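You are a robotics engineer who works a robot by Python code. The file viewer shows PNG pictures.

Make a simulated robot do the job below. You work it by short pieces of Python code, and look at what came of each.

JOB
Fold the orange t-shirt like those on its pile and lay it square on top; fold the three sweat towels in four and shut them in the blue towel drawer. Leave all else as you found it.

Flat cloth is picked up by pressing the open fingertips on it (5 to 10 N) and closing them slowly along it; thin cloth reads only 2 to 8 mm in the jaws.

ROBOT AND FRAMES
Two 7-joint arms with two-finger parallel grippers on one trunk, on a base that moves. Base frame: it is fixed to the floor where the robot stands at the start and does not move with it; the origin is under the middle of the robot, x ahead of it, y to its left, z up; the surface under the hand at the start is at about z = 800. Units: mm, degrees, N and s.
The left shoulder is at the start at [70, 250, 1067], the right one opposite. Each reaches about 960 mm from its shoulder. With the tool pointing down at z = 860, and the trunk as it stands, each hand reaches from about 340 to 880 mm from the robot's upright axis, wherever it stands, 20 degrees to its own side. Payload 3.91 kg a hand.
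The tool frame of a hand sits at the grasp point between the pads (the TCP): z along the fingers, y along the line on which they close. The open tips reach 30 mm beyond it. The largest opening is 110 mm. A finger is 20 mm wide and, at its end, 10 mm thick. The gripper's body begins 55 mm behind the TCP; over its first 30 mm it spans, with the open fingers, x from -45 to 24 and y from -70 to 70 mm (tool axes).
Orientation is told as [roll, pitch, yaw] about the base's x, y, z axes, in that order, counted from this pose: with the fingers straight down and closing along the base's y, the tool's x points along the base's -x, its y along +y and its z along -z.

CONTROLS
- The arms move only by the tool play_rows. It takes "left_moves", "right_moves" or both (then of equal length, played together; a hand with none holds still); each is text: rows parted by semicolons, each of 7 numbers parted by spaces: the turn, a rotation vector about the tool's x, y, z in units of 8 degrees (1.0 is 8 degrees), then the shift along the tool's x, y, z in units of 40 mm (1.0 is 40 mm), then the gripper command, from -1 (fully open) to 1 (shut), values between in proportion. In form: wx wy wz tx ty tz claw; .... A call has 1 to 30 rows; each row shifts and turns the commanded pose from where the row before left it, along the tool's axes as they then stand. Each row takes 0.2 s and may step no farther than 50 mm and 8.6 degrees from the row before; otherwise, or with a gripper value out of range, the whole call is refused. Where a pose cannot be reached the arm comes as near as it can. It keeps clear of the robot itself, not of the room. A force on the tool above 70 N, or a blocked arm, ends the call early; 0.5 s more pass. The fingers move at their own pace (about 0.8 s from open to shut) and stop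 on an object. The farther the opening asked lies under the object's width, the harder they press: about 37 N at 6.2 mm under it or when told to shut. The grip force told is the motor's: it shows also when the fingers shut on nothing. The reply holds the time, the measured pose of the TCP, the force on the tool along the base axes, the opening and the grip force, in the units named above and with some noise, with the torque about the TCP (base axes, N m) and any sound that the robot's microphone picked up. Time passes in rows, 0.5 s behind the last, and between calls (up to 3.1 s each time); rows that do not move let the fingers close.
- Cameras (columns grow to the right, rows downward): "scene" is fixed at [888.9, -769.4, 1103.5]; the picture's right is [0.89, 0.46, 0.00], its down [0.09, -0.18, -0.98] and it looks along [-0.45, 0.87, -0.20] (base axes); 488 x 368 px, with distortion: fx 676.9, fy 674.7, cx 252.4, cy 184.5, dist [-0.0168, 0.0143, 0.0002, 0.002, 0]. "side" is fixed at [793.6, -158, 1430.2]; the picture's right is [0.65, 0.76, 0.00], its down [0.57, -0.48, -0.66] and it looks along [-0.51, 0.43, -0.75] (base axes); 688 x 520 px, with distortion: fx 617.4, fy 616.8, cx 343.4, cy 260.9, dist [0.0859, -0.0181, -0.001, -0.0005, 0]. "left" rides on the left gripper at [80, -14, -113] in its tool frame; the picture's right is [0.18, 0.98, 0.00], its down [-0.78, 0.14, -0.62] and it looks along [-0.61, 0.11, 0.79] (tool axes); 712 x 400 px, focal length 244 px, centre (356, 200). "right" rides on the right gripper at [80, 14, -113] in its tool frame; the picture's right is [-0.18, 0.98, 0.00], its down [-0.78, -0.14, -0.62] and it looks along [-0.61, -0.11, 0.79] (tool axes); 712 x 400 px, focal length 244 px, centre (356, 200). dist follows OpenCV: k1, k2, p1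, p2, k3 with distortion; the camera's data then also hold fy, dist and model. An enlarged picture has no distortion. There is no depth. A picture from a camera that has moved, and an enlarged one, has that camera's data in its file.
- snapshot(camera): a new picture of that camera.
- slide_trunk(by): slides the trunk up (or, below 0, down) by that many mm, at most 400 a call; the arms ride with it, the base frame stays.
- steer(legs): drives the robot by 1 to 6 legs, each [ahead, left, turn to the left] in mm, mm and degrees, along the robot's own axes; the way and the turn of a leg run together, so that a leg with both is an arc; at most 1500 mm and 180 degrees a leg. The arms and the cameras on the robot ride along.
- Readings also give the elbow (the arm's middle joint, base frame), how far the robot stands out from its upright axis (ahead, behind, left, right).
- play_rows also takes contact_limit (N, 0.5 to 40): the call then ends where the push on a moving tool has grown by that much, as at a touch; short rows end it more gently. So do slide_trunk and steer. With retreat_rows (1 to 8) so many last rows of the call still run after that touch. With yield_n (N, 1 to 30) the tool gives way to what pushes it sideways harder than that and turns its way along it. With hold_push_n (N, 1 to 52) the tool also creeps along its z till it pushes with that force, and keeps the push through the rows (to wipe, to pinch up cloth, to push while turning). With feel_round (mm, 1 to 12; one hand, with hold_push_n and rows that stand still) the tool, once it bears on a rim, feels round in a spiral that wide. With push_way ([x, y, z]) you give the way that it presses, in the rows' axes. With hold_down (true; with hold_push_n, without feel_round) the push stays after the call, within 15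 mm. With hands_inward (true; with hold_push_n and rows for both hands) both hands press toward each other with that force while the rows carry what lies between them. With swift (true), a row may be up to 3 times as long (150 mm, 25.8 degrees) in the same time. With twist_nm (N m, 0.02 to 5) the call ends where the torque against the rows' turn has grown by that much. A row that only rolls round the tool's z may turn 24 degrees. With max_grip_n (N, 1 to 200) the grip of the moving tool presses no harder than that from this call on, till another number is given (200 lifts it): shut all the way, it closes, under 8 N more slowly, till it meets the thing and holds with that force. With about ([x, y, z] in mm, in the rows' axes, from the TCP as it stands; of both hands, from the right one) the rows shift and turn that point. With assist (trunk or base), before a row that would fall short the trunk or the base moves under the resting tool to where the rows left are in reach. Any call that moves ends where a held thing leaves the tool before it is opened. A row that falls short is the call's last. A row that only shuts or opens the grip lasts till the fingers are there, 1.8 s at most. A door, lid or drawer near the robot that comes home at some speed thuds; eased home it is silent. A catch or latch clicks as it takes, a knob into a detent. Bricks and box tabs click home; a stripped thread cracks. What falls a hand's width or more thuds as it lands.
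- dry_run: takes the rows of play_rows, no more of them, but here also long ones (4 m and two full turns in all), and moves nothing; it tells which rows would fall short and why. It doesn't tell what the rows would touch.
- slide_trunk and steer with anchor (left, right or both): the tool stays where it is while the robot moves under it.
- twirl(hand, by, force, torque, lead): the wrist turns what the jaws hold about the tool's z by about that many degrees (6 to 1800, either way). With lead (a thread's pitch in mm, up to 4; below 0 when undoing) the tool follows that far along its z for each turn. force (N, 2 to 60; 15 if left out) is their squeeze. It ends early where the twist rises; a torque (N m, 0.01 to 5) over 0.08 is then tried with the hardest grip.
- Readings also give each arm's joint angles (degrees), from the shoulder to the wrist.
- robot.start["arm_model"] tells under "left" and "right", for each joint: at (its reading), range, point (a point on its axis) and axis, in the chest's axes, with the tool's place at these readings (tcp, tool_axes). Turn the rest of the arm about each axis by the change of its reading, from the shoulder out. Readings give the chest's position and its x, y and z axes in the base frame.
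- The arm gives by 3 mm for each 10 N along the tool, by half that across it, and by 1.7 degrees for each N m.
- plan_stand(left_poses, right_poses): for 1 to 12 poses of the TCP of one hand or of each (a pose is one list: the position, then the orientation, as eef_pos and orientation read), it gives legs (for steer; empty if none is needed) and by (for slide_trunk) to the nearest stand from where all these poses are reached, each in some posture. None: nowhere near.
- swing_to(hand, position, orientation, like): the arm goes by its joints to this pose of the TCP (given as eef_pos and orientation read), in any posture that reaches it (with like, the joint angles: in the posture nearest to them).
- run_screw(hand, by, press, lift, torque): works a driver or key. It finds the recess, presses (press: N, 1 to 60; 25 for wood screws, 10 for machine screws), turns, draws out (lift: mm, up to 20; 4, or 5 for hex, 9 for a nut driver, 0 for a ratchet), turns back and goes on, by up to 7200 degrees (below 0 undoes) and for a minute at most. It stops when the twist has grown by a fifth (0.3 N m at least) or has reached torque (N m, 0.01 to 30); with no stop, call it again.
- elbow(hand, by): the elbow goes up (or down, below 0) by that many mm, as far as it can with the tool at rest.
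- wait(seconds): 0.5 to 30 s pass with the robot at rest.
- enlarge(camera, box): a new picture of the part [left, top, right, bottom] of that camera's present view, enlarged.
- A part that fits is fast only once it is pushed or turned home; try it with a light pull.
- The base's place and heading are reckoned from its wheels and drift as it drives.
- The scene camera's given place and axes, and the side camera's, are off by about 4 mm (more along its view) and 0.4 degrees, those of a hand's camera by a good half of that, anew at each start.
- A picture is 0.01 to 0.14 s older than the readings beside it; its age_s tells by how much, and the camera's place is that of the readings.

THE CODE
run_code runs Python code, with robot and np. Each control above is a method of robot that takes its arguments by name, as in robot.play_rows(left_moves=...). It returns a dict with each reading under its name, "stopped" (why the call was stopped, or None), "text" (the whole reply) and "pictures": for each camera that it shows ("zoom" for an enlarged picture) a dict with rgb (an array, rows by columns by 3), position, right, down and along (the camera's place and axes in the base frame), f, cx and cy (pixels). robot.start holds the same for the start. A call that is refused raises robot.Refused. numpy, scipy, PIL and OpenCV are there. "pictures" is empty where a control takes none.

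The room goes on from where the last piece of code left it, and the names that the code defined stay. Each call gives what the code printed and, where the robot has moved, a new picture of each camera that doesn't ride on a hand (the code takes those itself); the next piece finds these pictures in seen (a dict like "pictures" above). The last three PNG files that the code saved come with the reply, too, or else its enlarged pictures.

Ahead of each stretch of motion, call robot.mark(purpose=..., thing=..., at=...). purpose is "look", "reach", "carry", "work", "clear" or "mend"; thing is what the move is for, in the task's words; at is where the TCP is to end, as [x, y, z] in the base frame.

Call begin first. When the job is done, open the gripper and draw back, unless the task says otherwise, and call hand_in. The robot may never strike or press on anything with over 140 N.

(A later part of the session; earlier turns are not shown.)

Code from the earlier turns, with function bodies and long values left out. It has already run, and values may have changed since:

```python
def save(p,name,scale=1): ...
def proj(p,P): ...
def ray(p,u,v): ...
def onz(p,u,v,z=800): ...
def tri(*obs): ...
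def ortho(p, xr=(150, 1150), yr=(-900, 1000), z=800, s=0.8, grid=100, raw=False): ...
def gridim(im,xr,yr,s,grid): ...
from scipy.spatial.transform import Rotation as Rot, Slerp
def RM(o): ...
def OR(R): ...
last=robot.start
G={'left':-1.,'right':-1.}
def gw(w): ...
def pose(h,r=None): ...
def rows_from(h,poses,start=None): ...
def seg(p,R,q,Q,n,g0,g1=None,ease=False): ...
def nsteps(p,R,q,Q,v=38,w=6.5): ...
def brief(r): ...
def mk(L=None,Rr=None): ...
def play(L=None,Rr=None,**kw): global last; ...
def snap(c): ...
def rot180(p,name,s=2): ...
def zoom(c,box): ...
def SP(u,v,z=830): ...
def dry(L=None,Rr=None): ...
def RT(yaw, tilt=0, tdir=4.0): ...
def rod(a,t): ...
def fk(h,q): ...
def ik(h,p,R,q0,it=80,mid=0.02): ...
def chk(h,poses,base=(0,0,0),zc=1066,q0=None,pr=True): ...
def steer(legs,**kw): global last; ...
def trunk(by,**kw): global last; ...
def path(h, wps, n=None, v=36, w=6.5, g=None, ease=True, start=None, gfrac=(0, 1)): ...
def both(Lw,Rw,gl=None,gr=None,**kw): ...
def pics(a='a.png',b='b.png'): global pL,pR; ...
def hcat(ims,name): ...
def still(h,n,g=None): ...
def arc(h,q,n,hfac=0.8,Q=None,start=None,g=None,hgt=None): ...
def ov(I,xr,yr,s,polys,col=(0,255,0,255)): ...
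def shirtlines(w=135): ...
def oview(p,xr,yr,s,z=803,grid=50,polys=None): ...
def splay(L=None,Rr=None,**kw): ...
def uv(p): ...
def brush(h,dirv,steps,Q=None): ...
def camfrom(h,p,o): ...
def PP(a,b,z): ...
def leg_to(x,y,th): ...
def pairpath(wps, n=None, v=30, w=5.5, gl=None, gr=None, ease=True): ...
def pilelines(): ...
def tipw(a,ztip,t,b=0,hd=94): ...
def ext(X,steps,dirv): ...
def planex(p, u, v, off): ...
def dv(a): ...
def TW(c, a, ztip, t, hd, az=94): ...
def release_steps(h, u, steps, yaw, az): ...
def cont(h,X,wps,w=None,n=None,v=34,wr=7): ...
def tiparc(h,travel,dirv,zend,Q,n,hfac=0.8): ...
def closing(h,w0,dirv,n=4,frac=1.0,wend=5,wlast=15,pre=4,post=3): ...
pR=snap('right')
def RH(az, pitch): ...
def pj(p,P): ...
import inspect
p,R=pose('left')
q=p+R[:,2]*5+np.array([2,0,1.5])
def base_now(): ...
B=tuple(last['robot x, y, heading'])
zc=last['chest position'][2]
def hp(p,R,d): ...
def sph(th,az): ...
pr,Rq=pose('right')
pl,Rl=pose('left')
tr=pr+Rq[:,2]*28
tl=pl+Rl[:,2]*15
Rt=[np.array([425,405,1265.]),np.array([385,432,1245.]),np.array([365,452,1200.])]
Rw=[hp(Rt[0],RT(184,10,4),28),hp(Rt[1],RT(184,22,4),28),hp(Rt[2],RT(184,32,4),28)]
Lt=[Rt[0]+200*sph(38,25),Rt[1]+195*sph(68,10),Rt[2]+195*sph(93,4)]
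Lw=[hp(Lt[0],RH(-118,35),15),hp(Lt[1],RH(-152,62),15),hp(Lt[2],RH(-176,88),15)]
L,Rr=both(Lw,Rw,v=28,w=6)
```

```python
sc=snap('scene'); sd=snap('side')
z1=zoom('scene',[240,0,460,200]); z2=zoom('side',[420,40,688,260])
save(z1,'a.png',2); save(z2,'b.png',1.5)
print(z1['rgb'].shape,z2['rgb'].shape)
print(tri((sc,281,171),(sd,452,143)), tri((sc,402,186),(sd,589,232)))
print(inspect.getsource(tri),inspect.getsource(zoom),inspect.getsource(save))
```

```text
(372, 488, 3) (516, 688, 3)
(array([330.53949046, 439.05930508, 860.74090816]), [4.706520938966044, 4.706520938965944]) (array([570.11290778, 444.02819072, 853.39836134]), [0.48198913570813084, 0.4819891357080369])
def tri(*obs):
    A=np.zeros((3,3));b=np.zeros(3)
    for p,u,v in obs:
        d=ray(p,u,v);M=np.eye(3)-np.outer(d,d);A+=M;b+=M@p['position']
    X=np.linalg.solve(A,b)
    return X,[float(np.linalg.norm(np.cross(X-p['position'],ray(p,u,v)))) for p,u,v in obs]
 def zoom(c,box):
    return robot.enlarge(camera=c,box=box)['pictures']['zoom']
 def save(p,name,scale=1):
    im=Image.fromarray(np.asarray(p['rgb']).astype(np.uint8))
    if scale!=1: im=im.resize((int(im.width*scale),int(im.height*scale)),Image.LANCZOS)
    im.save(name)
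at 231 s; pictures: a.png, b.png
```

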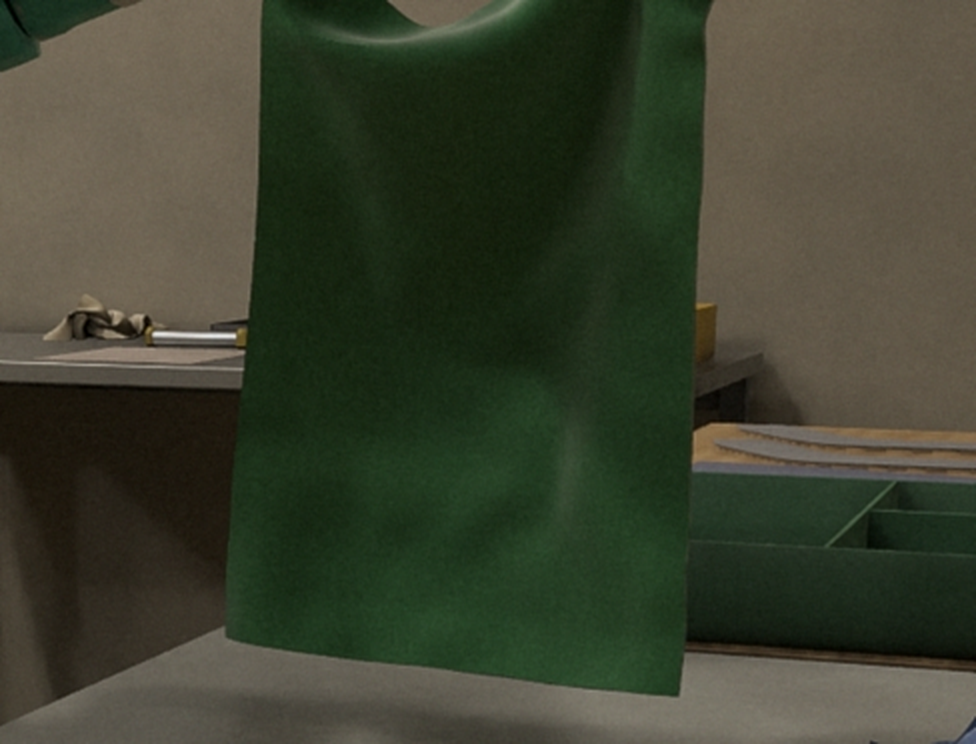

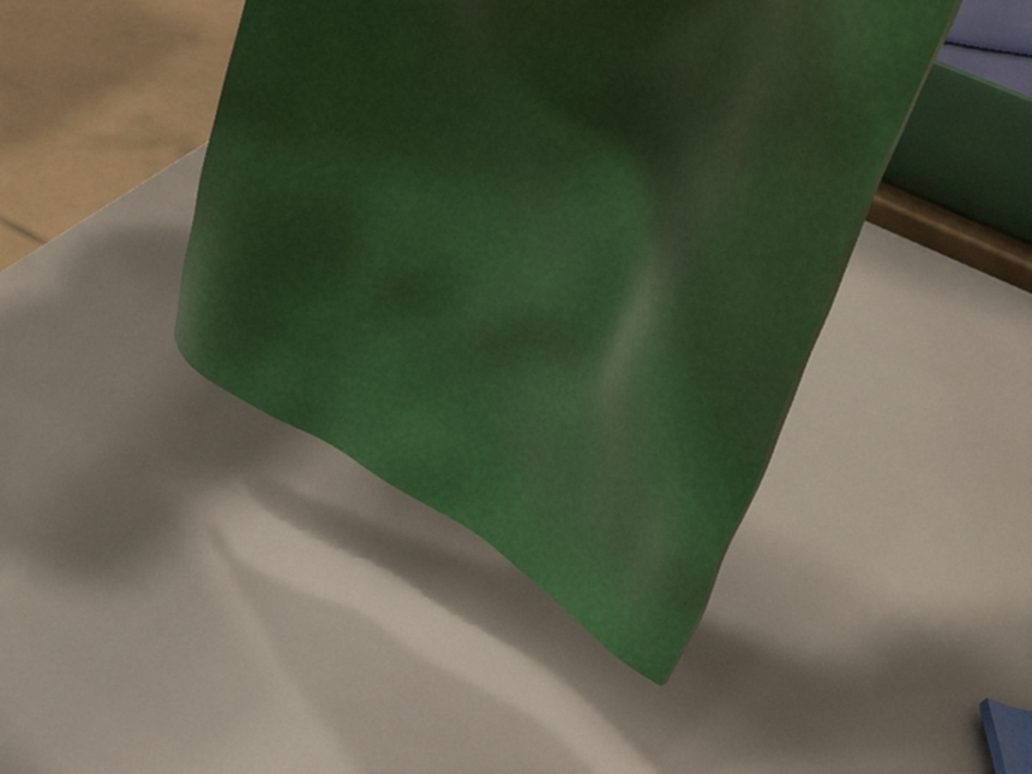

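```python
def tiltU(R,t,az):
    a=np.radians(az); ax=np.array([np.sin(a),-np.cos(a),0])
    return Rot.from_rotvec(ax*np.radians(t)).as_matrix()@R
def TW2(c,a,ztip,t,hd,az=4,trt=32,dzl=-3,dl=0,dr=0):
    u=dv(az+90); v=dv(az); m=np.array([c[0],c[1],ztip])+u*a
    Rl=tiltU(RT(az-180,2,az+180),t,az+90); Rq=tiltU(RT(az+180,trt,az),t,az+90)
    return hp(m+v*hd+u*dl+[0,0,dzl],Rl,30),hp(m-v*hd+u*dr,Rq,30)
cG=(466,404)
W=[TW2(cG,48,1160,1,101),TW2(cG,28,1133,3,104),TW2(cG,-30,1103,6,104),TW2(cG,-120,1040,8,104),TW2(cG,-187,970,4,104)]
Lw=[w[0] for w in W]; Rw=[w[1] for w in W]
chk('left',Lw,B,zc);chk('right',Rw,B,zc)
W2=[TW2(cG,-165,946,-4,104),TW2(cG,-90,893,-12,104),TW2(cG,-45,845,-18,104),TW2(cG,-28,816,-20,104),TW2(cG,25,850,0,104)]
chk('left',Lw+[w[0] for w in W2],B,zc);chk('right',Rw+[w[1] for w in W2],B,zc)
L,Rr=both(Lw,Rw,v=24)
print(len(L),dry(L,Rr))
```

```text
l [ 564.  458. 1187.] q [ 114    9 -105   63  117  -94 -128] err 0 0 margin 21 j6 elbow [ 311.  718. 1358.]
   l [ 569.  438. 1160.] q [ 114    5 -109   61  119  -91 -128] err 0 0 margin 24 j6 elbow [ 315.  691. 1357.]
   l [ 573.  378. 1130.] q [ 110   -4 -110   53  117  -92 -127] err 0 0 margin 19 j2 elbow [ 325.  627. 1334.]
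   l [ 579.  287. 1067.] q [ 101  -20 -108   32  111  -95 -129] err 0 0 margin 3 j2 elbow [ 320.  518. 1265.]
   l [584. 223. 997.] q [  89  -23  -99    7   97  -92 -138] err 156 12 margin 0 j2 elbow [ 319.  500. 1194.]
   r [ 346.  443. 1185.] q [121  17 -94 121  87 -86 -76] err 0 0 margin 23 j4 elbow [ 317.   74. 1402.]
   r [ 345.  422. 1158.] q [119  21 -96 126  83 -83 -73] err 0 0 margin 18 j4 elbow [ 320.   50. 1385.]
   r [ 349.  363. 1128.] q [116  32 -99 134  77 -80 -74] err 0 0 margin 10 j4 elbow [ 306.  -21. 1354.]
   r [ 355.  272. 1065.] q [ 110   49 -107  142   64  -74  -80] err 0 0 margin 2 j4 elbow [ 257. -121. 1292.]
   r [360. 207. 995.] q [ 104   59 -116  143   51  -71  -87] err 0 0 margin 1 j4 elbow [ 216. -167. 1247.]
   l [ 564.  458. 1187.] q [ 114    9 -105   63  117  -94 -128] err 0 0 margin 21 j6 elbow [ 311.  718. 1358.]
   l [ 569.  438. 1160.] q [ 114    5 -109   61  119  -91 -128] err 0 0 margin 24 j6 elbow [ 315.  691. 1357.]
   l [ 573.  378. 1130.] q [ 110   -4 -110   53  117  -92 -127] err 0 0 margin 19 j2 elbow [ 325.  627. 1334.]
   l [ 579.  287. 1067.] q [ 101  -20 -108   32  111  -95 -129] err 0 0 margin 3 j2 elbow [ 320.  518. 1265.]
   l [584. 223. 997.] q [  89  -23  -99    7   97  -92 -138] err 156 12 margin 0 j2 elbow [ 319.  500. 1194.]
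   l [582. 249. 973.] q [  88  -19  -94   33   96  -84 -128] err 0 0 margin 4 j2 elbow [ 328.  526. 1186.]
   l [577. 328. 919.] q [  83   -1  -94   56   95  -74 -125] err 0 0 margin 22 j2 elbow [ 345.  650. 1151.]
   l [573. 376. 871.] q [  78    8  -93   62   94  -67 -128] err 0 0 margin 31 j2 elbow [ 335.  709. 1116.]
   l [572. 394. 841.] q [  75   10  -93   62   94  -64 -131] err 0 0 margin 33 j2 elbow [ 328.  725. 1098.]
   l [569. 436. 877.] q [  83    8 -100   63   91  -78 -124] err 0 0 margin 31 j2 elbow [ 341.  711. 1150.]
   r [ 346.  443. 1185.] q [121  17 -94 121  87 -86 -76] err 0 0 margin 23 j4 elbow [ 317.   74. 1402.]
   r [ 345.  422. 1158.] q [119  21 -96 126  83 -83 -73] err 0 0 margin 18 j4 elbow [ 320.   50. 1385.]
   r [ 349.  363. 1128.] q [116  32 -99 134  77 -80 -74] err 0 0 margin 10 j4 elbow [ 306.  -21. 1354.]
   r [ 355.  272. 1065.] q [ 110   49 -107  142   64  -74  -80] err 0 0 margin 2 j4 elbow [ 257. -121. 1292.]
   r [360. 207. 995.] q [ 104   59 -116  143   51  -71  -87] err 0 0 margin 1 j4 elbow [ 216. -167. 1247.]
   r [358. 233. 971.] q [ 101   48 -117  141   48  -79  -81] err 0 0 margin 3 j4 elbow [ 274. -114. 1248.]
   r [352. 311. 918.] q [  94   27 -118  132   47  -90  -71] err 0 0 margin 12 j4 elbow [ 354.   11. 1216.]
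   r [349. 359. 869.] q [  91   13 -123  123   50  -91  -66] err 0 0 margin 21 j4 elbow [ 377.  105. 1201.]
   r [348. 376. 840.] q [  88    9 -124  118   49  -92  -66] err 0 0 margin 23 j3 elbow [ 379.  133. 1176.]
   r [345. 421. 875.] q [  88   14 -117  122   43  -82  -60] err 0 0 margin 22 j4 elbow [ 376.   98. 1179.]
16 left hand would fall short: row 13, 14, 15, 16 (row 13: joint 2 at its end (1 is at the shoulder); short by 20.0 mm and 1.0 degrees; no clear posture reaches the last pose from here; it does with the base 100.0 mm ahead and 0.0 to the left; it does with the tool turned by [2.0, -30.0, -2.0] degrees about the base axes; with assist the robot looks for a place from which the rows are in reach)
at 231 s; pictures: scene, side
```

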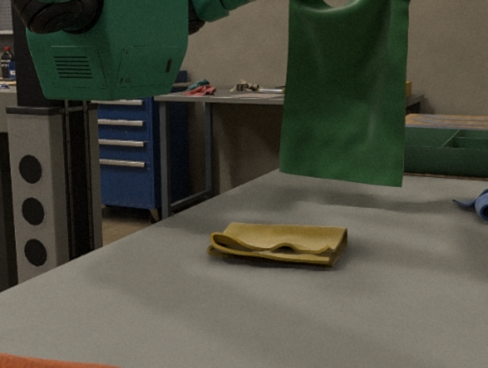

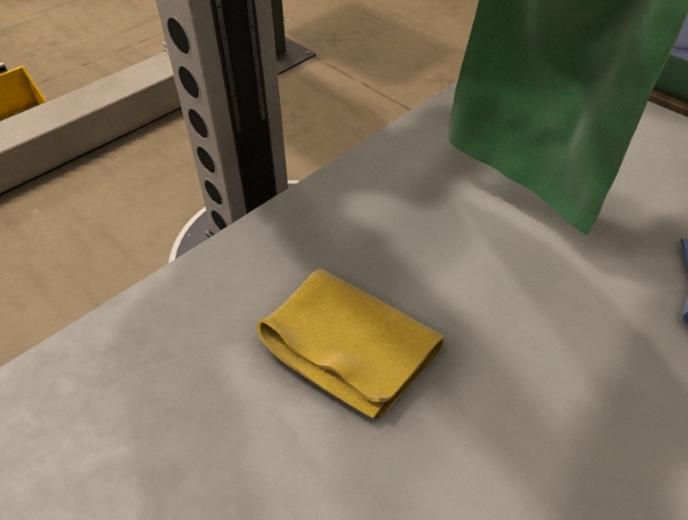

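```python
cG=(463,447)
W=[TW2(cG,36,1165,0,101),TW2(cG,28,1133,2,104),TW2(cG,-28,1103,4,104),TW2(cG,-116,1040,3,104),TW2(cG,-184,970,-2,104)]
Lw=[w[0] for w in W]; Rw=[w[1] for w in W]
chk('left',Lw,B,zc);chk('right',Rw,B,zc)
L,Rr=both(Lw,Rw,v=24)
print(len(L),dry(L,Rr))
W2=[TW2(cG,-165,946,-6,104),TW2(cG,-90,893,-12,104),TW2(cG,-45,845,-18,104),TW2(cG,-28,816,-20,104),TW2(cG,25,850,0,104)]
L2,R2=both(Lw+[w[0] for w in W2],Rw+[w[1] for w in W2],v=30)
print(len(L2),dry(L2,R2))
```

```text
l [ 562.  490. 1192.] q [ 114   13 -104   66  117  -93 -129] err 0 0 margin 22 j6 elbow [ 303.  748. 1360.]
   l [ 566.  481. 1160.] q [ 114   11 -108   67  117  -91 -129] err 0 0 margin 24 j6 elbow [ 309.  735. 1355.]
   l [ 570.  424. 1130.] q [ 111    3 -109   61  116  -90 -127] err 0 0 margin 25 j6 elbow [ 323.  680. 1339.]
   l [ 576.  337. 1067.] q [ 102   -8 -105   50  110  -89 -125] err 0 0 margin 15 j2 elbow [ 338.  604. 1280.]
   l [581. 272. 997.] q [  92  -16 -100   39  103  -85 -126] err 0 0 margin 7 j2 elbow [ 335.  549. 1215.]
   r [ 344.  475. 1190.] q [122  12 -94 117  88 -87 -76] err 0 0 margin 27 j4 elbow [ 319.  110. 1409.]
   r [ 342.  466. 1158.] q [119  14 -96 121  84 -84 -72] err 0 0 margin 23 j4 elbow [ 327.  100. 1393.]
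   r [ 345.  409. 1128.] q [117  23 -99 129  79 -81 -71] err 0 0 margin 15 j4 elbow [ 324.   38. 1370.]
   r [ 352.  322. 1065.] q [ 113   36 -108  138   67  -78  -73] err 0 0 margin 6 j4 elbow [ 304.  -47. 1325.]
   r [356. 256. 995.] q [ 107   44 -118  141   53  -77  -77] err 0 0 margin 3 j4 elbow [ 285.  -93. 1282.]
16 every row is in reach
25 every row is in reach
at 231 s; pictures: scene, side
```

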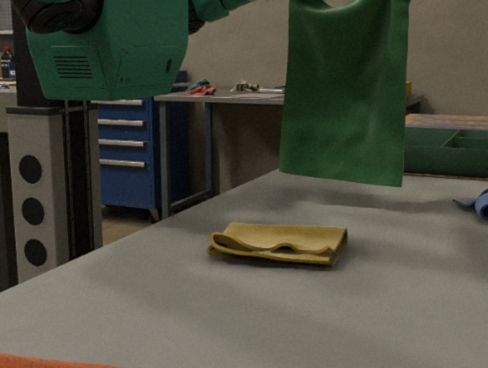

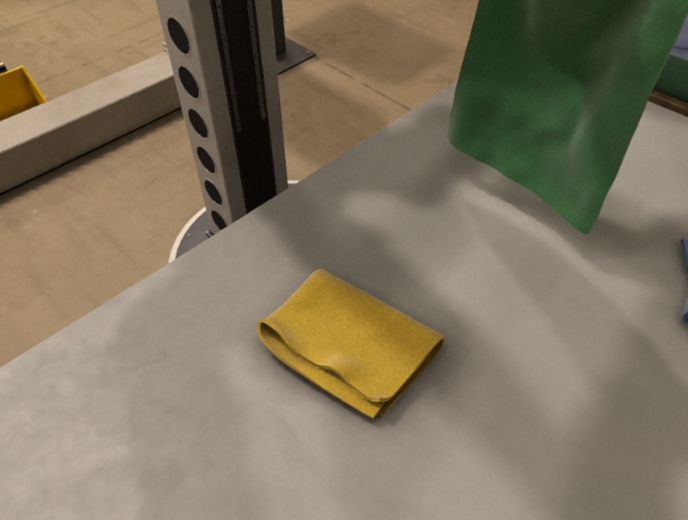

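```python
robot.mark(purpose='work',thing='green sweat towel',at=[float(x) for x in Lw[-1][0]])
r=splay(L,Rr)
pics('a.png','b.png')
z1=zoom('side',[330,60,688,330]); save(z1,'c.png',1.6)
```

```text
t=235.4 stop=None
 l p=[580.5 270.4 996.2] o=[   1.7   -1.8 -176.1] F=[-0.5  0.1  0. ] w=2.9 gf=36.5 q=[  92  -15  -97   40   99  -86 -125]
 r p=[358.1 255.5 995. ] o=[   2.3   31.8 -174.8] F=[-0.1  0.4  0.5] w=2.9 gf=37.1 q=[ 107   44 -117  142   53  -78  -77]
at 236 s; pictures: scene, side, a.png, b.png, c.png
```

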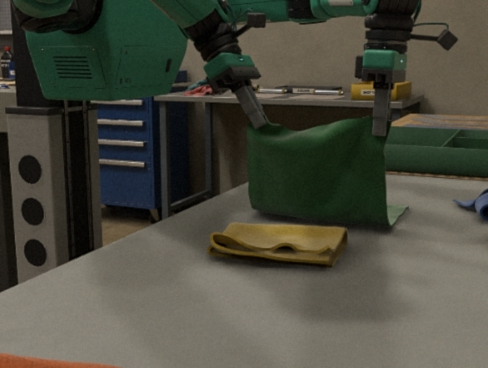

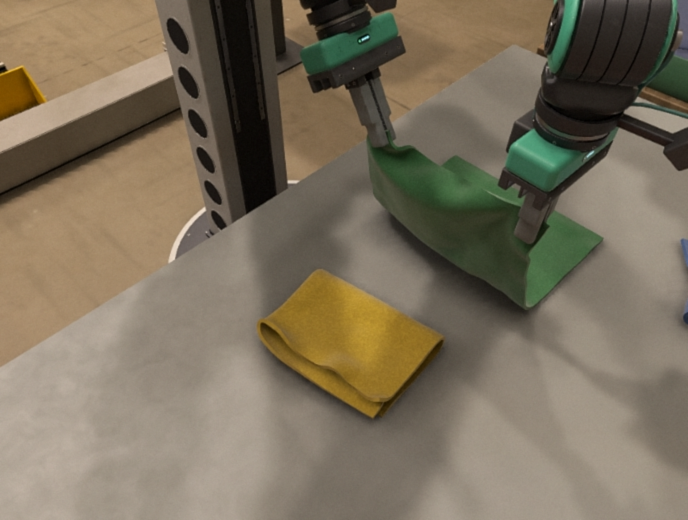

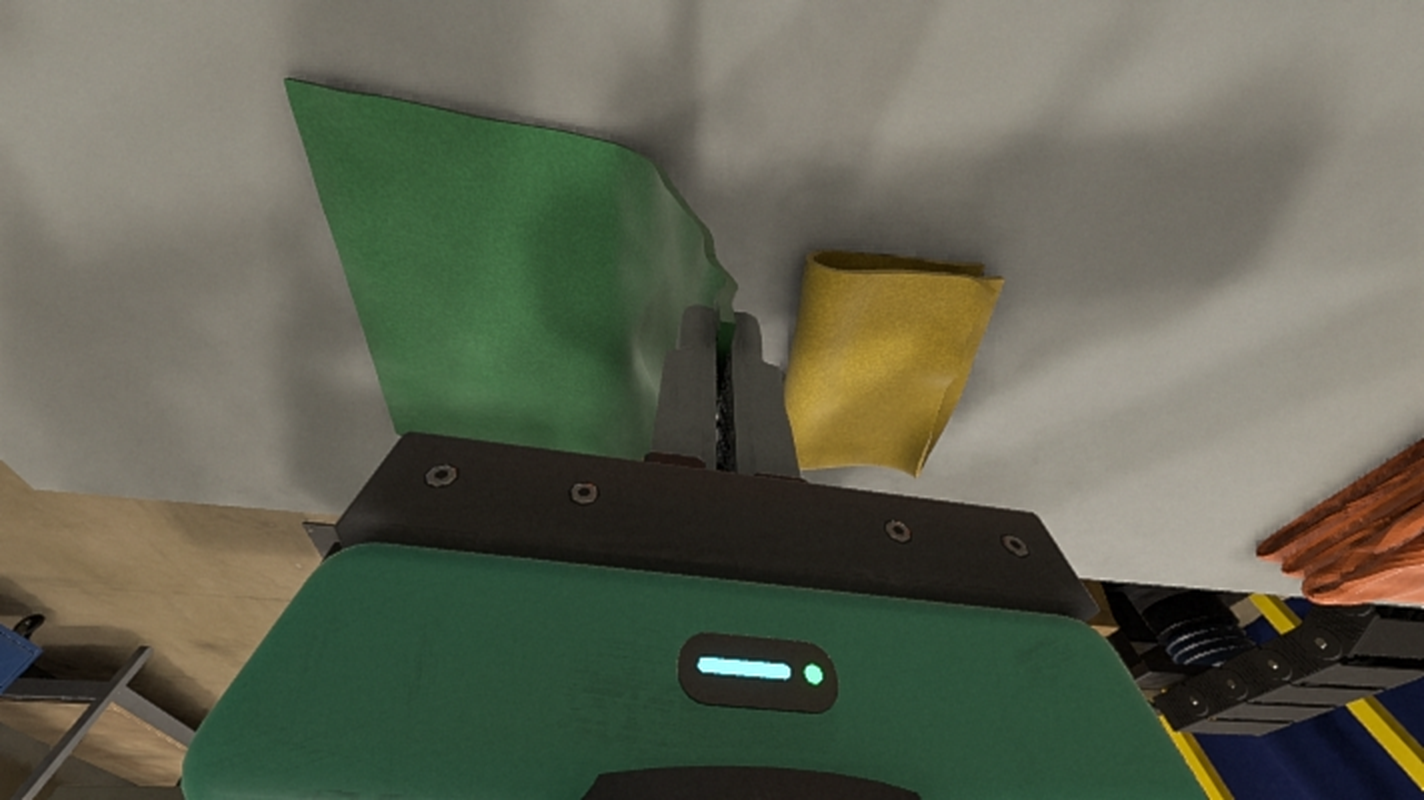

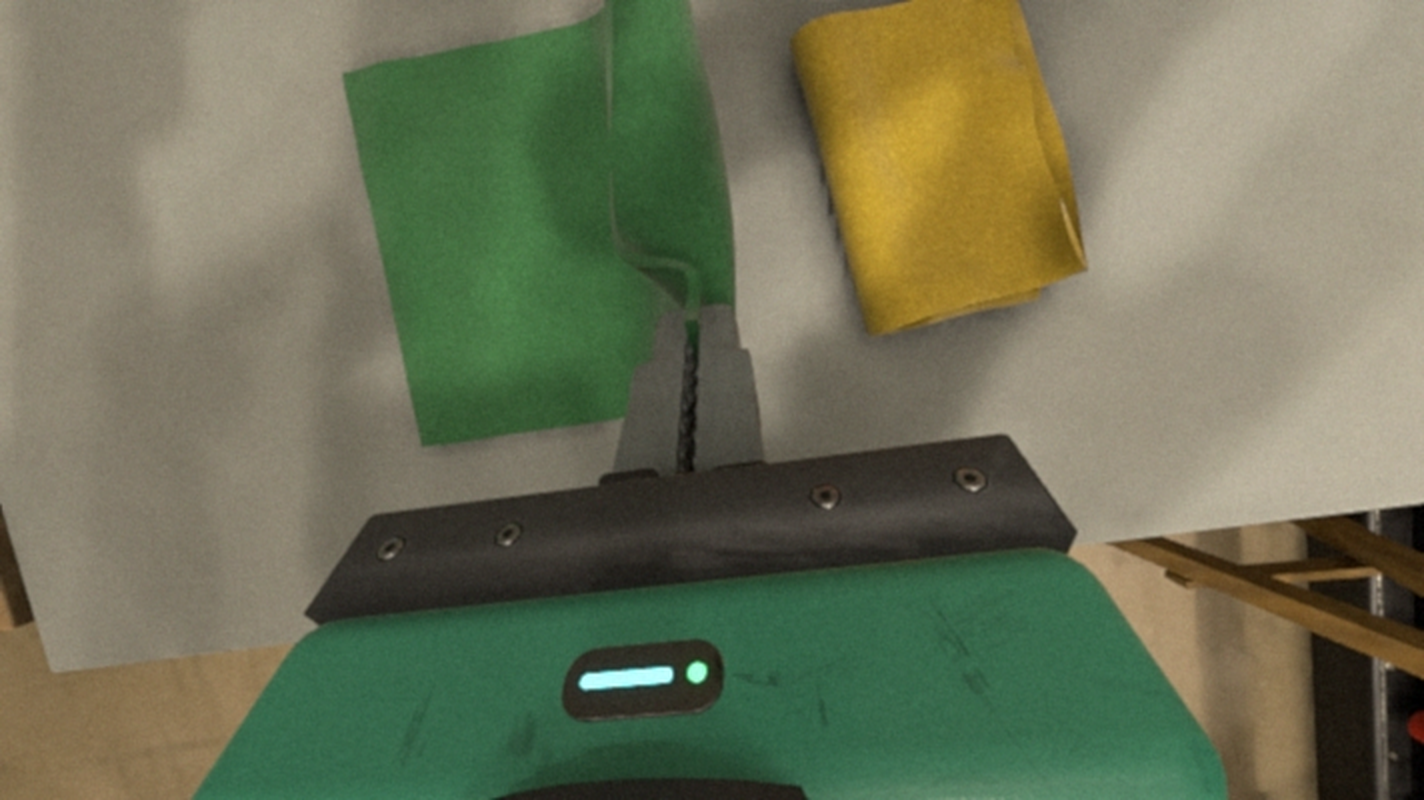

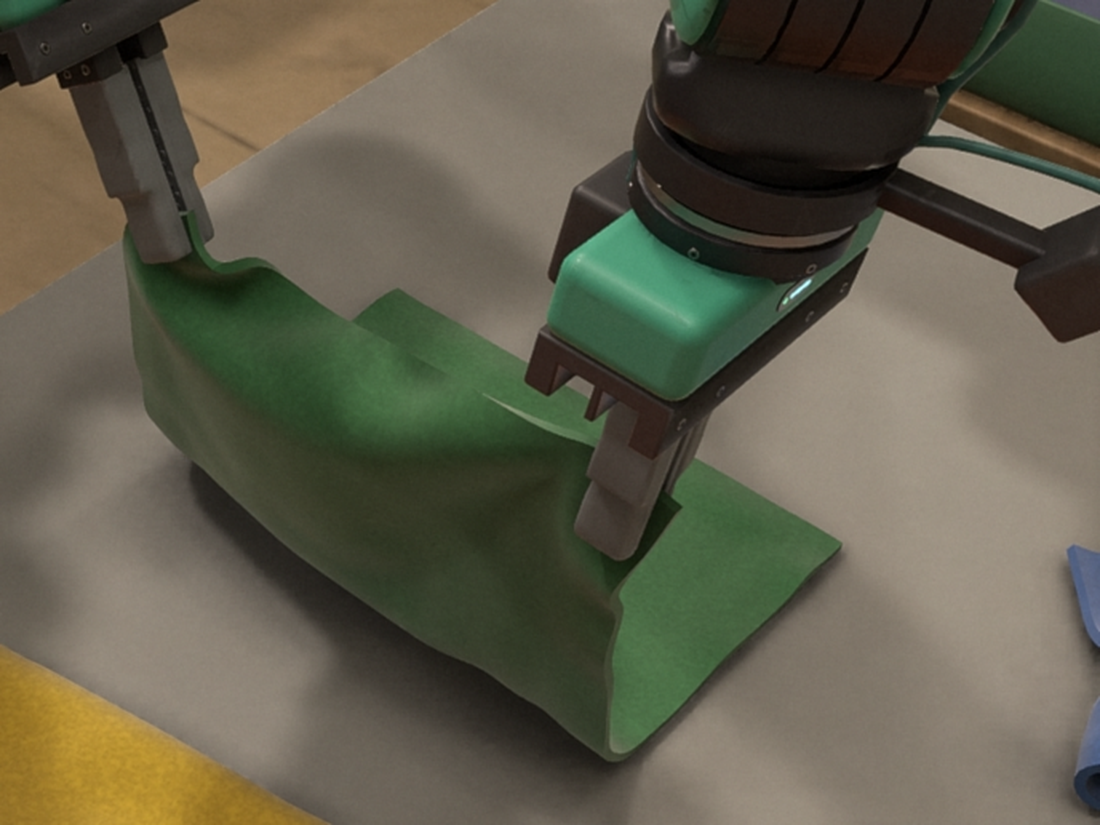

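```python
print('far',onz(pL,286/2,78/2,803),onz(pR,344/2,73/2,803),onz(z1,842/1.6,543/1.6,803))
print('near',onz(pL,397/2,432/2,803),onz(pR,422/2,445/2,803),onz(z1,398/1.6,289/1.6,803))
print('far edge',onz(pL,600/2,141/2,803),'near edge',onz(pR,620/2,418/2,803))
z2=zoom('scene',[215,85,305,155]); save(z2,'a.png',2)
z3=zoom('scene',[335,85,425,155]); save(z3,'b.png',2)
z4=zoom('side',[340,100,440,190]); save(z4,'c.png',1.5)
for h in ['left','right']:
    p,R=pose(h); print(h,p+R[:,2]*30)
```

```text
far [577.68269922 490.67866708 803.        ] [569.36539994 495.39406948 803.        ] [570.48266097 501.92179304 803.        ]
near [323.56265435 474.32221683 803.        ] [316.05388642 479.30246212 803.        ] [315.24136762 481.77850074 803.        ]
far edge [586.84485391 331.68662037 803.        ] near edge [324.75942451 333.87664334 803.        ]
left [579.62080592 269.44800949 966.22800087]
right [373.94004597 255.73262786 969.52375954]
at 236 s; pictures: a.png, b.png, c.png
```

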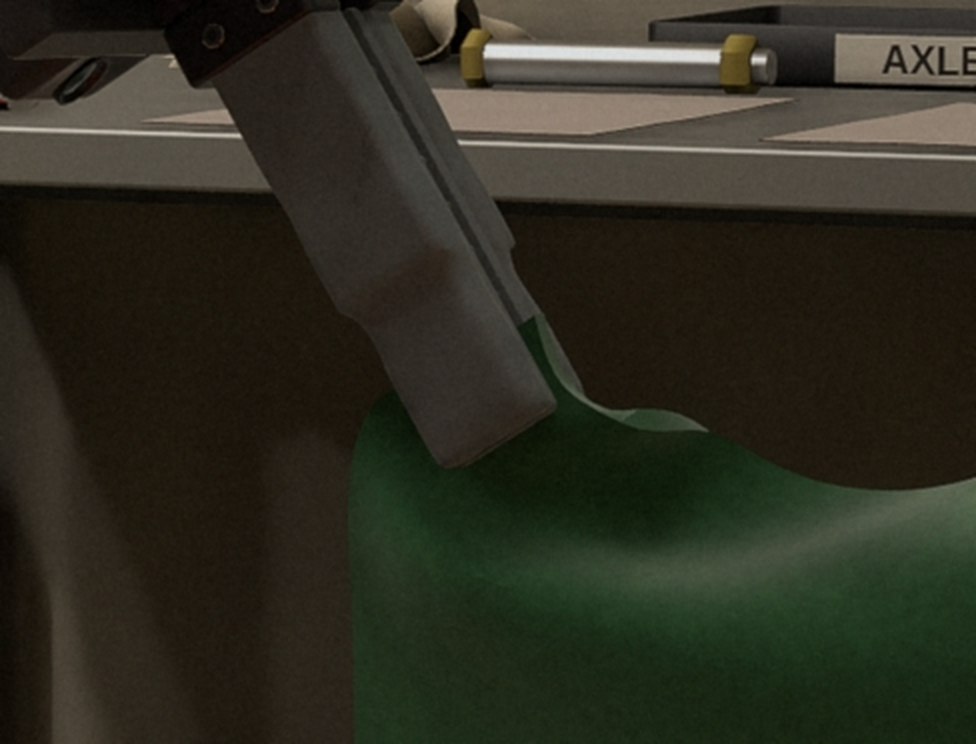

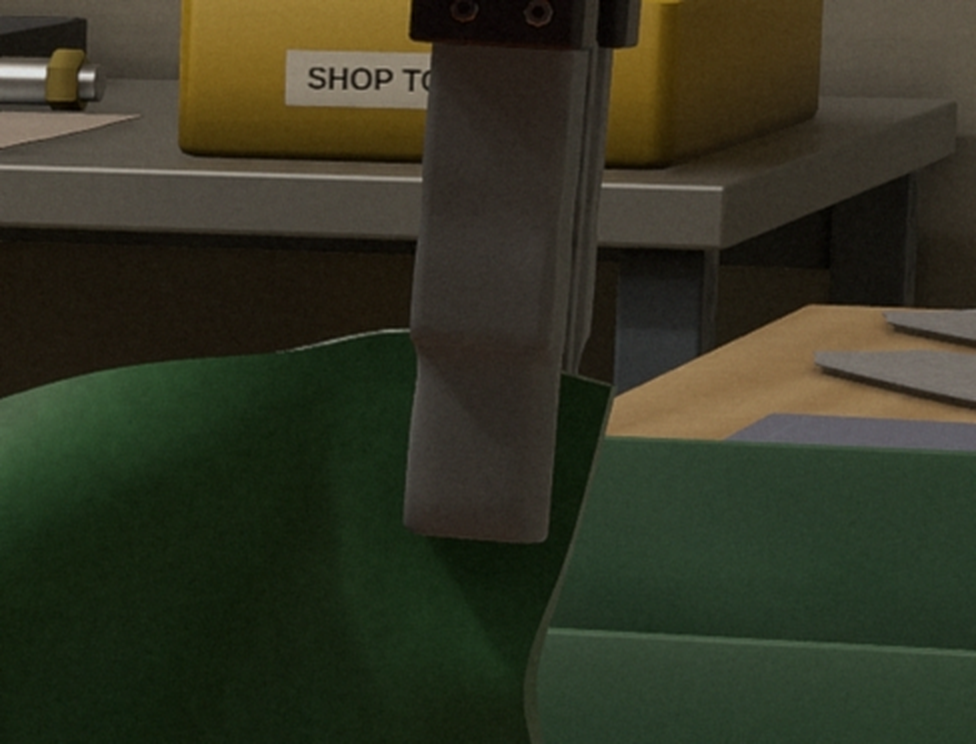

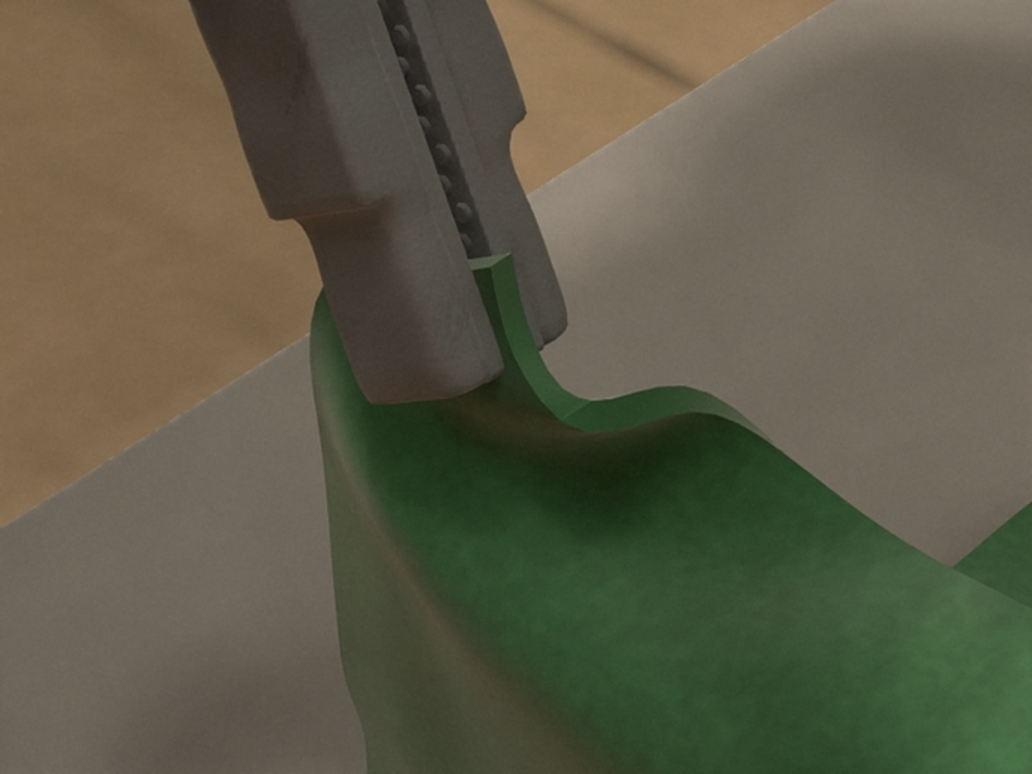

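```python
cl=np.array([577.7,490.7,0]); cr=np.array([317,479.3,0]); U4=dv(93.7); V4=dv(3.7)
def Lp(a,z,t,vo=-20): return hp(cl+U4*a+V4*vo+[0,0,z],tiltU(RT(-176,2,184),t,94),30)
def Rp(a,z,t,s,vo): return hp(cr+U4*a+V4*vo+[0,0,z],tiltU(RT(184+45*s,32,4+45*s),t,94+45*s),30)
Lw=[Lp(-172,945,-6,-17),Lp(-95,890,-12,-19),Lp(-47,843,-18),Lp(-27,817,-20)]
Rw=[Rp(-168,950,-5,0.15,30),Rp(-86,895,-10,0.5,21),Rp(-36,846,-14,0.85,18),Rp(-14,818,-16,1,17)]
chk('left',Lw,B,zc);chk('right',Rw,B,zc)
print([round(np.linalg.norm(a[0]+a[1][:,2]*30-b[0]-b[1][:,2]*30)) for a,b in zip(Lw,Rw)])
L,Rr=both(Lw,Rw,v=22,w=5)
print(len(L),dry(L,Rr))
p,R=Rw[-1]
for c in [(-45,70,-55),(-45,-70,-55),(24,70,-55),(24,-70,-55),(-10,11,30),(-10,-11,30),(10,11,30),(10,-11,30),(80,14,-113)]: print(c,np.round(p+R@np.array(c)))
```

```text
l [573. 321. 975.] q [  89   -4  -96   54   98  -81 -122] err 0 0 margin 19 j2 elbow [ 348.  630. 1195.]
   l [565. 401. 919.] q [  84   10  -96   67   96  -72 -124] err 0 0 margin 33 j2 elbow [ 340.  726. 1161.]
   l [561. 452. 872.] q [  79   18  -95   71   96  -66 -129] err 0 0 margin 41 j2 elbow [ 320.  780. 1127.]
   l [560. 473. 845.] q [  76   20  -95   71   96  -63 -133] err 0 0 margin 39 j7 elbow [ 310.  796. 1110.]
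   r [342. 313. 975.] q [ 103   32 -117  139   51  -80  -75] err 0 0 margin 5 j4 elbow [ 331.  -24. 1273.]
   r [327. 392. 920.] q [  97   18 -120  132   44  -78  -80] err 0 0 margin 12 j4 elbow [ 370.   72. 1241.]
   r [321. 438. 871.] q [  91   12 -122  126   35  -74  -92] err 0 0 margin 18 j4 elbow [ 378.  110. 1196.]
   r [319. 459. 842.] q [  86   11 -122  122   30  -73  -99] err 0 0 margin 22 j4 elbow [ 377.  119. 1161.]
[214, 221, 224, 225]
14 every row is in reach
(-45, 70, -55) [321. 368. 884.]
(-45, -70, -55) [219. 456. 845.]
(24, 70, -55) [352. 419. 919.]
(24, -70, -55) [250. 507. 880.]
(-10, 11, 30) [338. 452. 816.]
(-10, -11, 30) [322. 466. 810.]
(10, 11, 30) [347. 467. 826.]
(10, -11, 30) [331. 481. 820.]
(80, 14, -113) [306. 481. 979.]
at 236 s; pictures: scene, side
```

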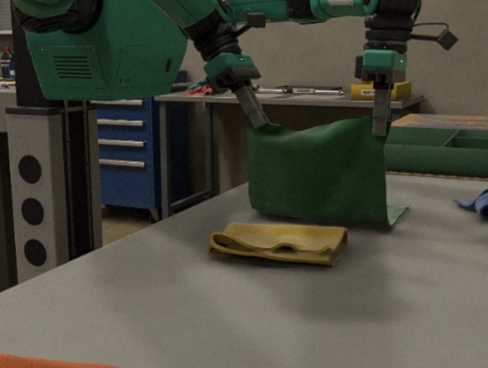

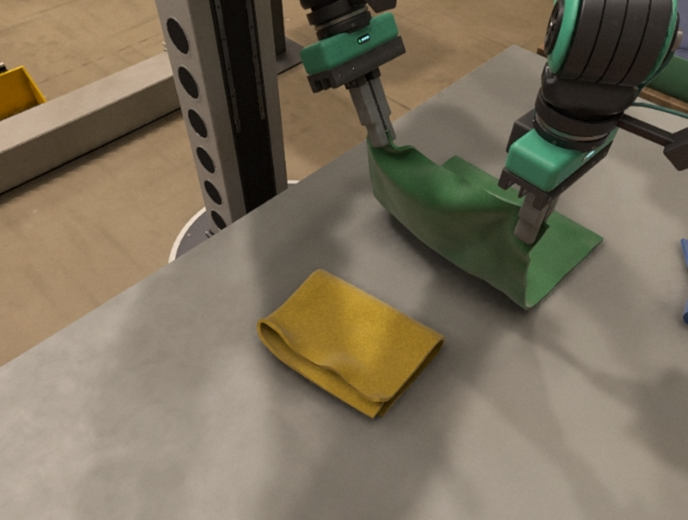

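```python
robot.mark(purpose='work',thing='green sweat towel',at=[float(x) for x in Lw[-1][0]])
r=splay(L,Rr)
pics('a.png','b.png')
z1=zoom('side',[380,80,660,310]); save(z1,'c.png',1.6)
```

```text
t=239.0 stop=None
 l p=[558.4 474.8 843.9] o=[  20.4   -2.3 -176.7] F=[-3.4  0.6  1.1] w=2.9 gf=37.2 q=[  76   21  -95   72   96  -63 -132]
 r p=[319.  460.8 841.6] o=[  18.8   30.6 -120.9] F=[ 1.4 -0.2  1.2] w=2.9 gf=37.3 q=[  91    7 -128  123   31  -70  -91]
at 239 s; pictures: scene, side, a.png, b.png, c.png
```

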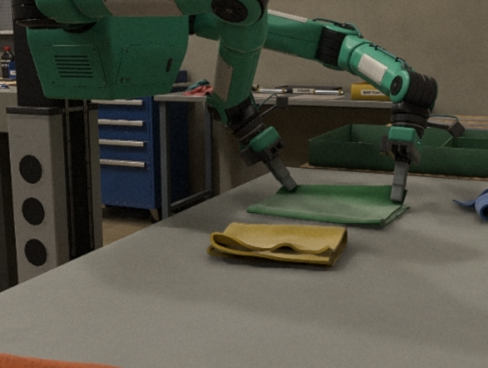

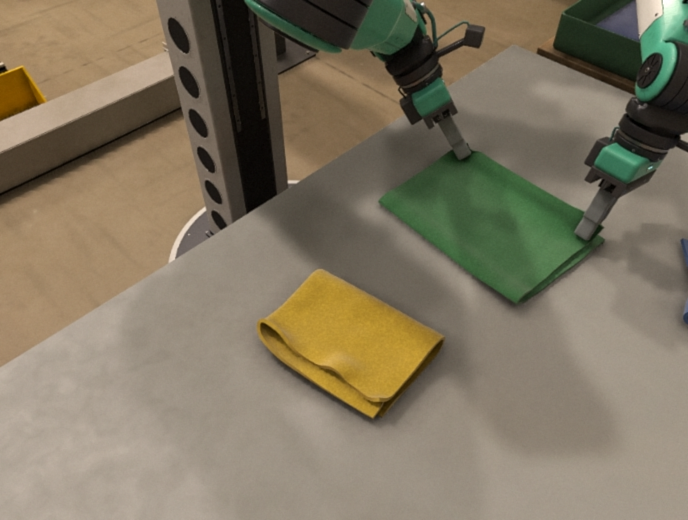

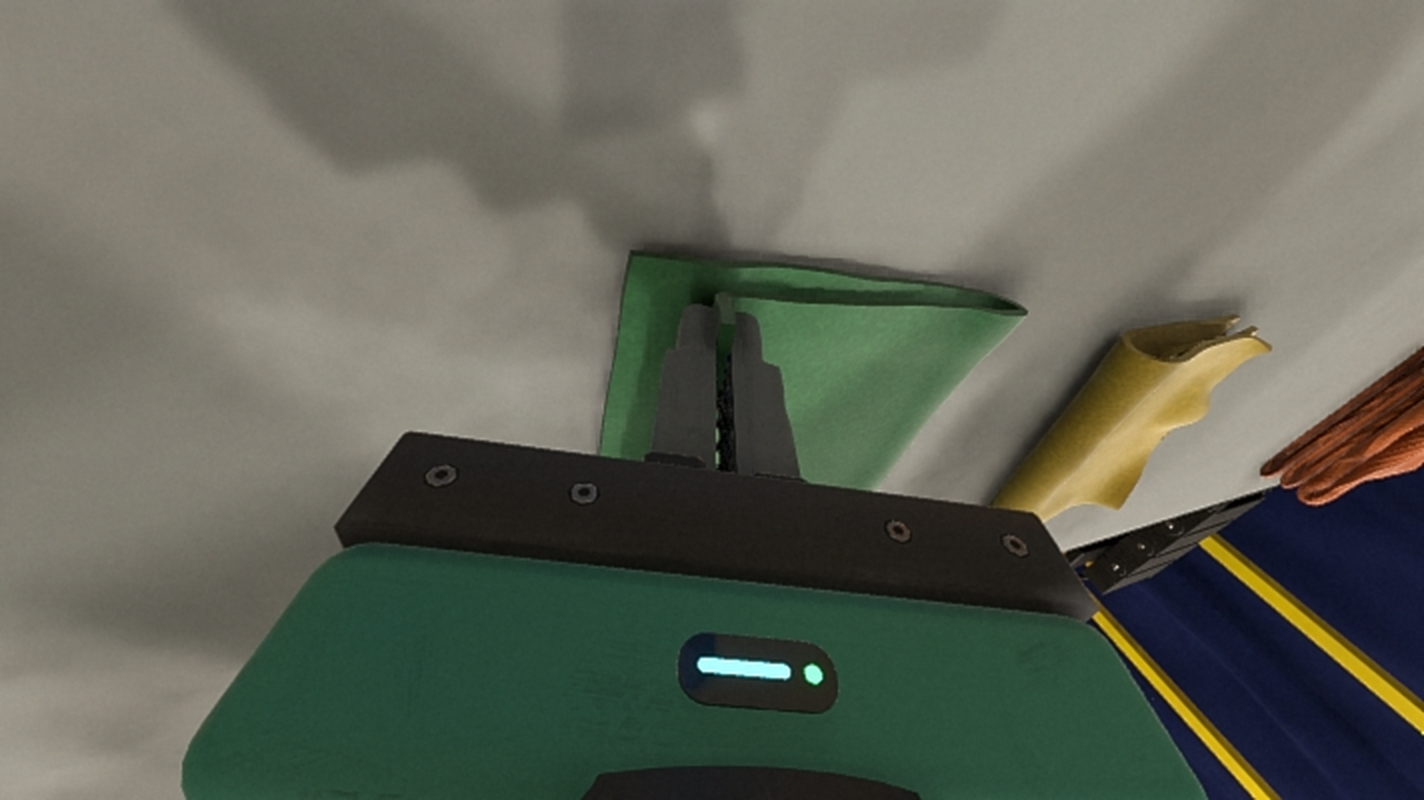

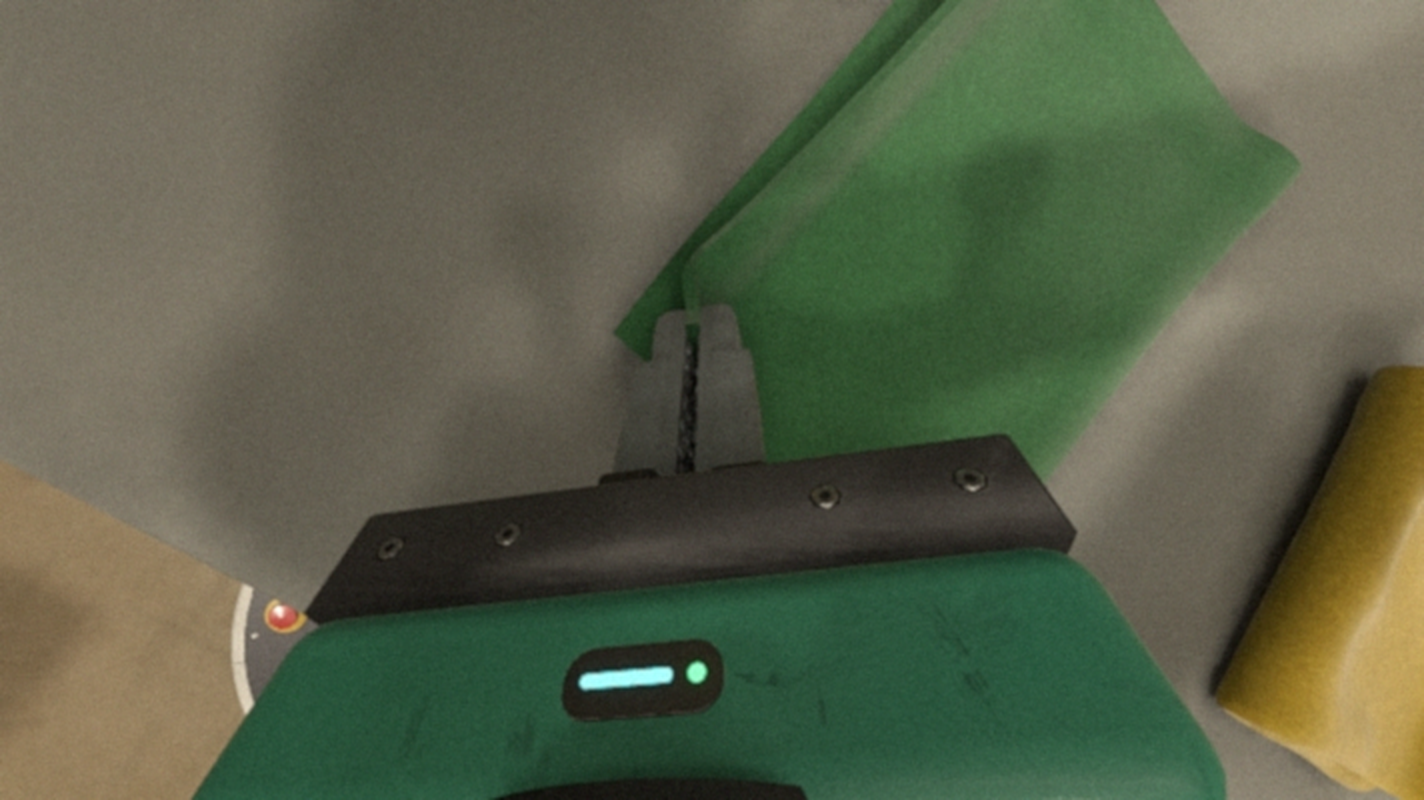

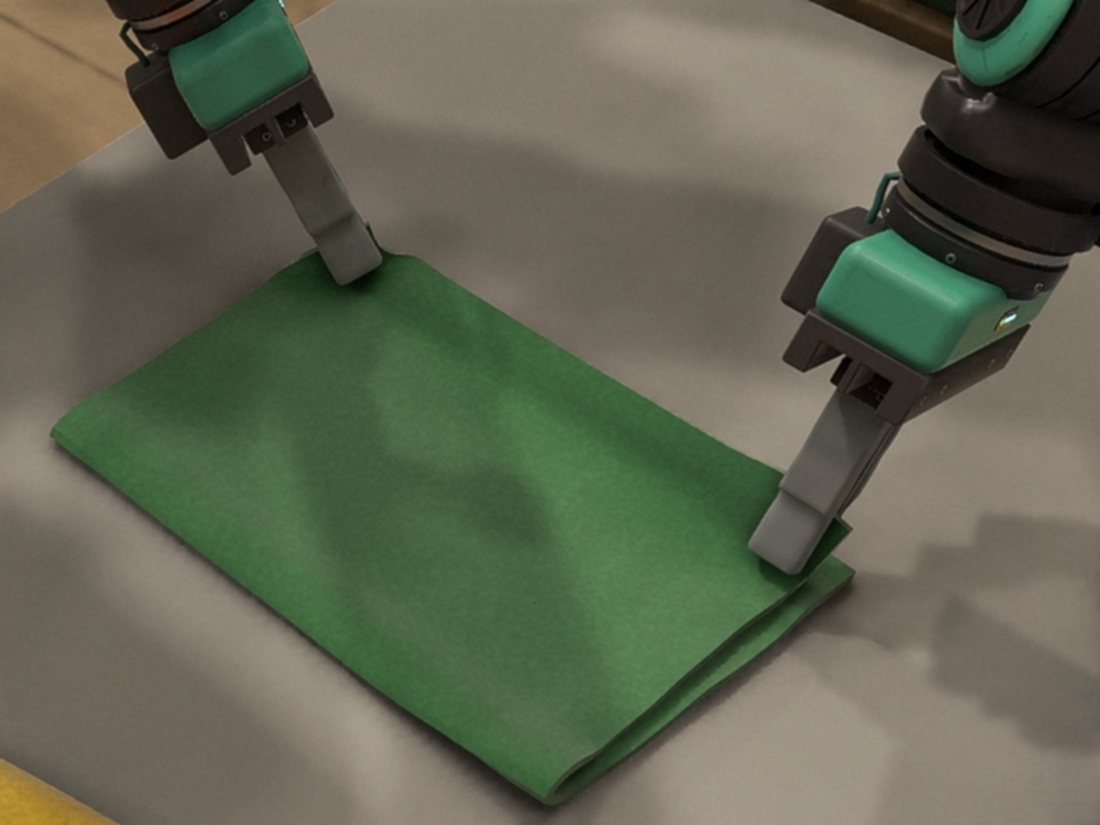

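```python
Lr=release_steps('left',U4,[(0,0,18,-16),(6,1,28,-11),(18,0,30,-6),(32,-1,30,-2),(43,4,30,0),(47,24,34,0)],-176,94)
Rr_=brush('right',dv(139),[(0,0,16),(4,2,24),(12,3,26),(21,6,28),(26,18,30),(24,40,32)])
L=cont('left',Lr,[(np.array([570,505,915.]),RT(-150,0)),(np.array([580,478,925.]),RT(-105,3,184)),(np.array([572,462,895.]),RT(-86,5,184))],w=40,n=22)
Rr=cont('right',Rr_,[(np.array([345,430,925.]),RT(205,18,10)),(np.array([450,345,935.]),RT(135,3,10)),(np.array([581,325,895.]),RT(94,5,184))],w=40,n=22)
print(len(L),len(Rr),dry(L,Rr))
```

```text
28 28 every row is in reach
at 239 s; pictures: scene, side
```

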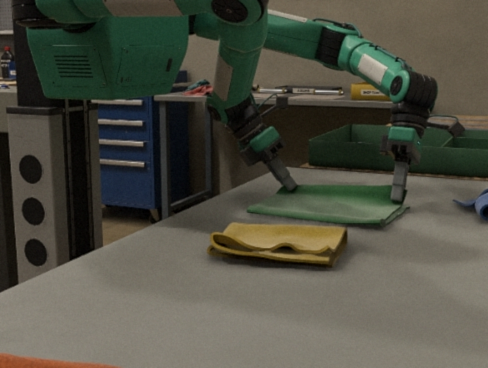

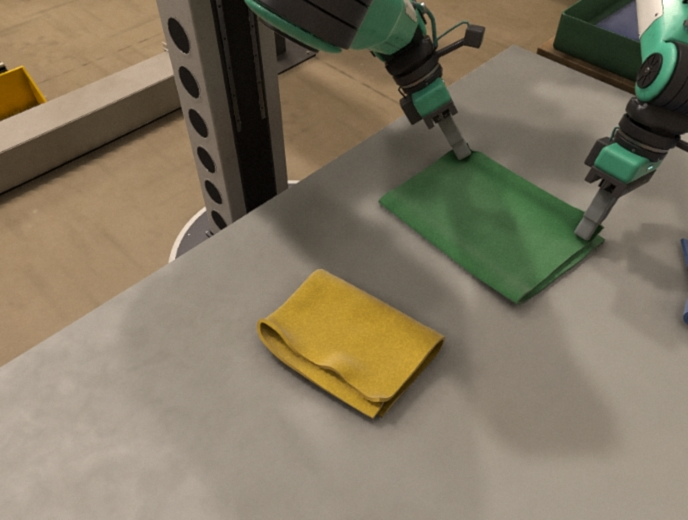

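```python
robot.mark(purpose='clear',thing='green sweat towel',at=[float(x) for x in L[6][0]])
r=splay(L[:7],Rr[:7])
robot.mark(purpose='reach',thing='green sweat towel',at=[float(x) for x in L[-1][0]])
r=splay(L[7:],Rr[7:])
pics('a.png','b.png')
z1=zoom('side',[360,100,660,330]); save(z1,'c.png',1.6)
```

```text
t=241.5 stop=None
 l p=[557.5 508.4 876.2] o=[-1.000e-01  0.000e+00 -1.732e+02] F=[-0.1  0.2 -0.2] w=33.6 gf=0.0 q=[  86   18 -104   75   90  -74 -119]
 r p=[306.1 469.  888.3] o=[  16.8   29.7 -125.1] F=[-0.1  0.   0.7] w=31.7 gf=0.0 q=[  95    6 -122  126   40  -74  -91]
t=247.0 stop=None
 l p=[571.6 462.  894.9] o=[ -4.9  -0.1 -86. ] F=[ 0.  -0.2  0.1] w=39.7 gf=0.1 q=[  87   10 -104   65   97  -79  -36]
 r p=[579.8 323.1 895.1] o=[ 5.2  0.1 93.7] F=[ 0.4 -0.1  0.3] w=40.6 gf=0.1 q=[  89   22 -106   73   98  -78  -41]
at 247 s; pictures: scene, side, a.png, b.png, c.png
```

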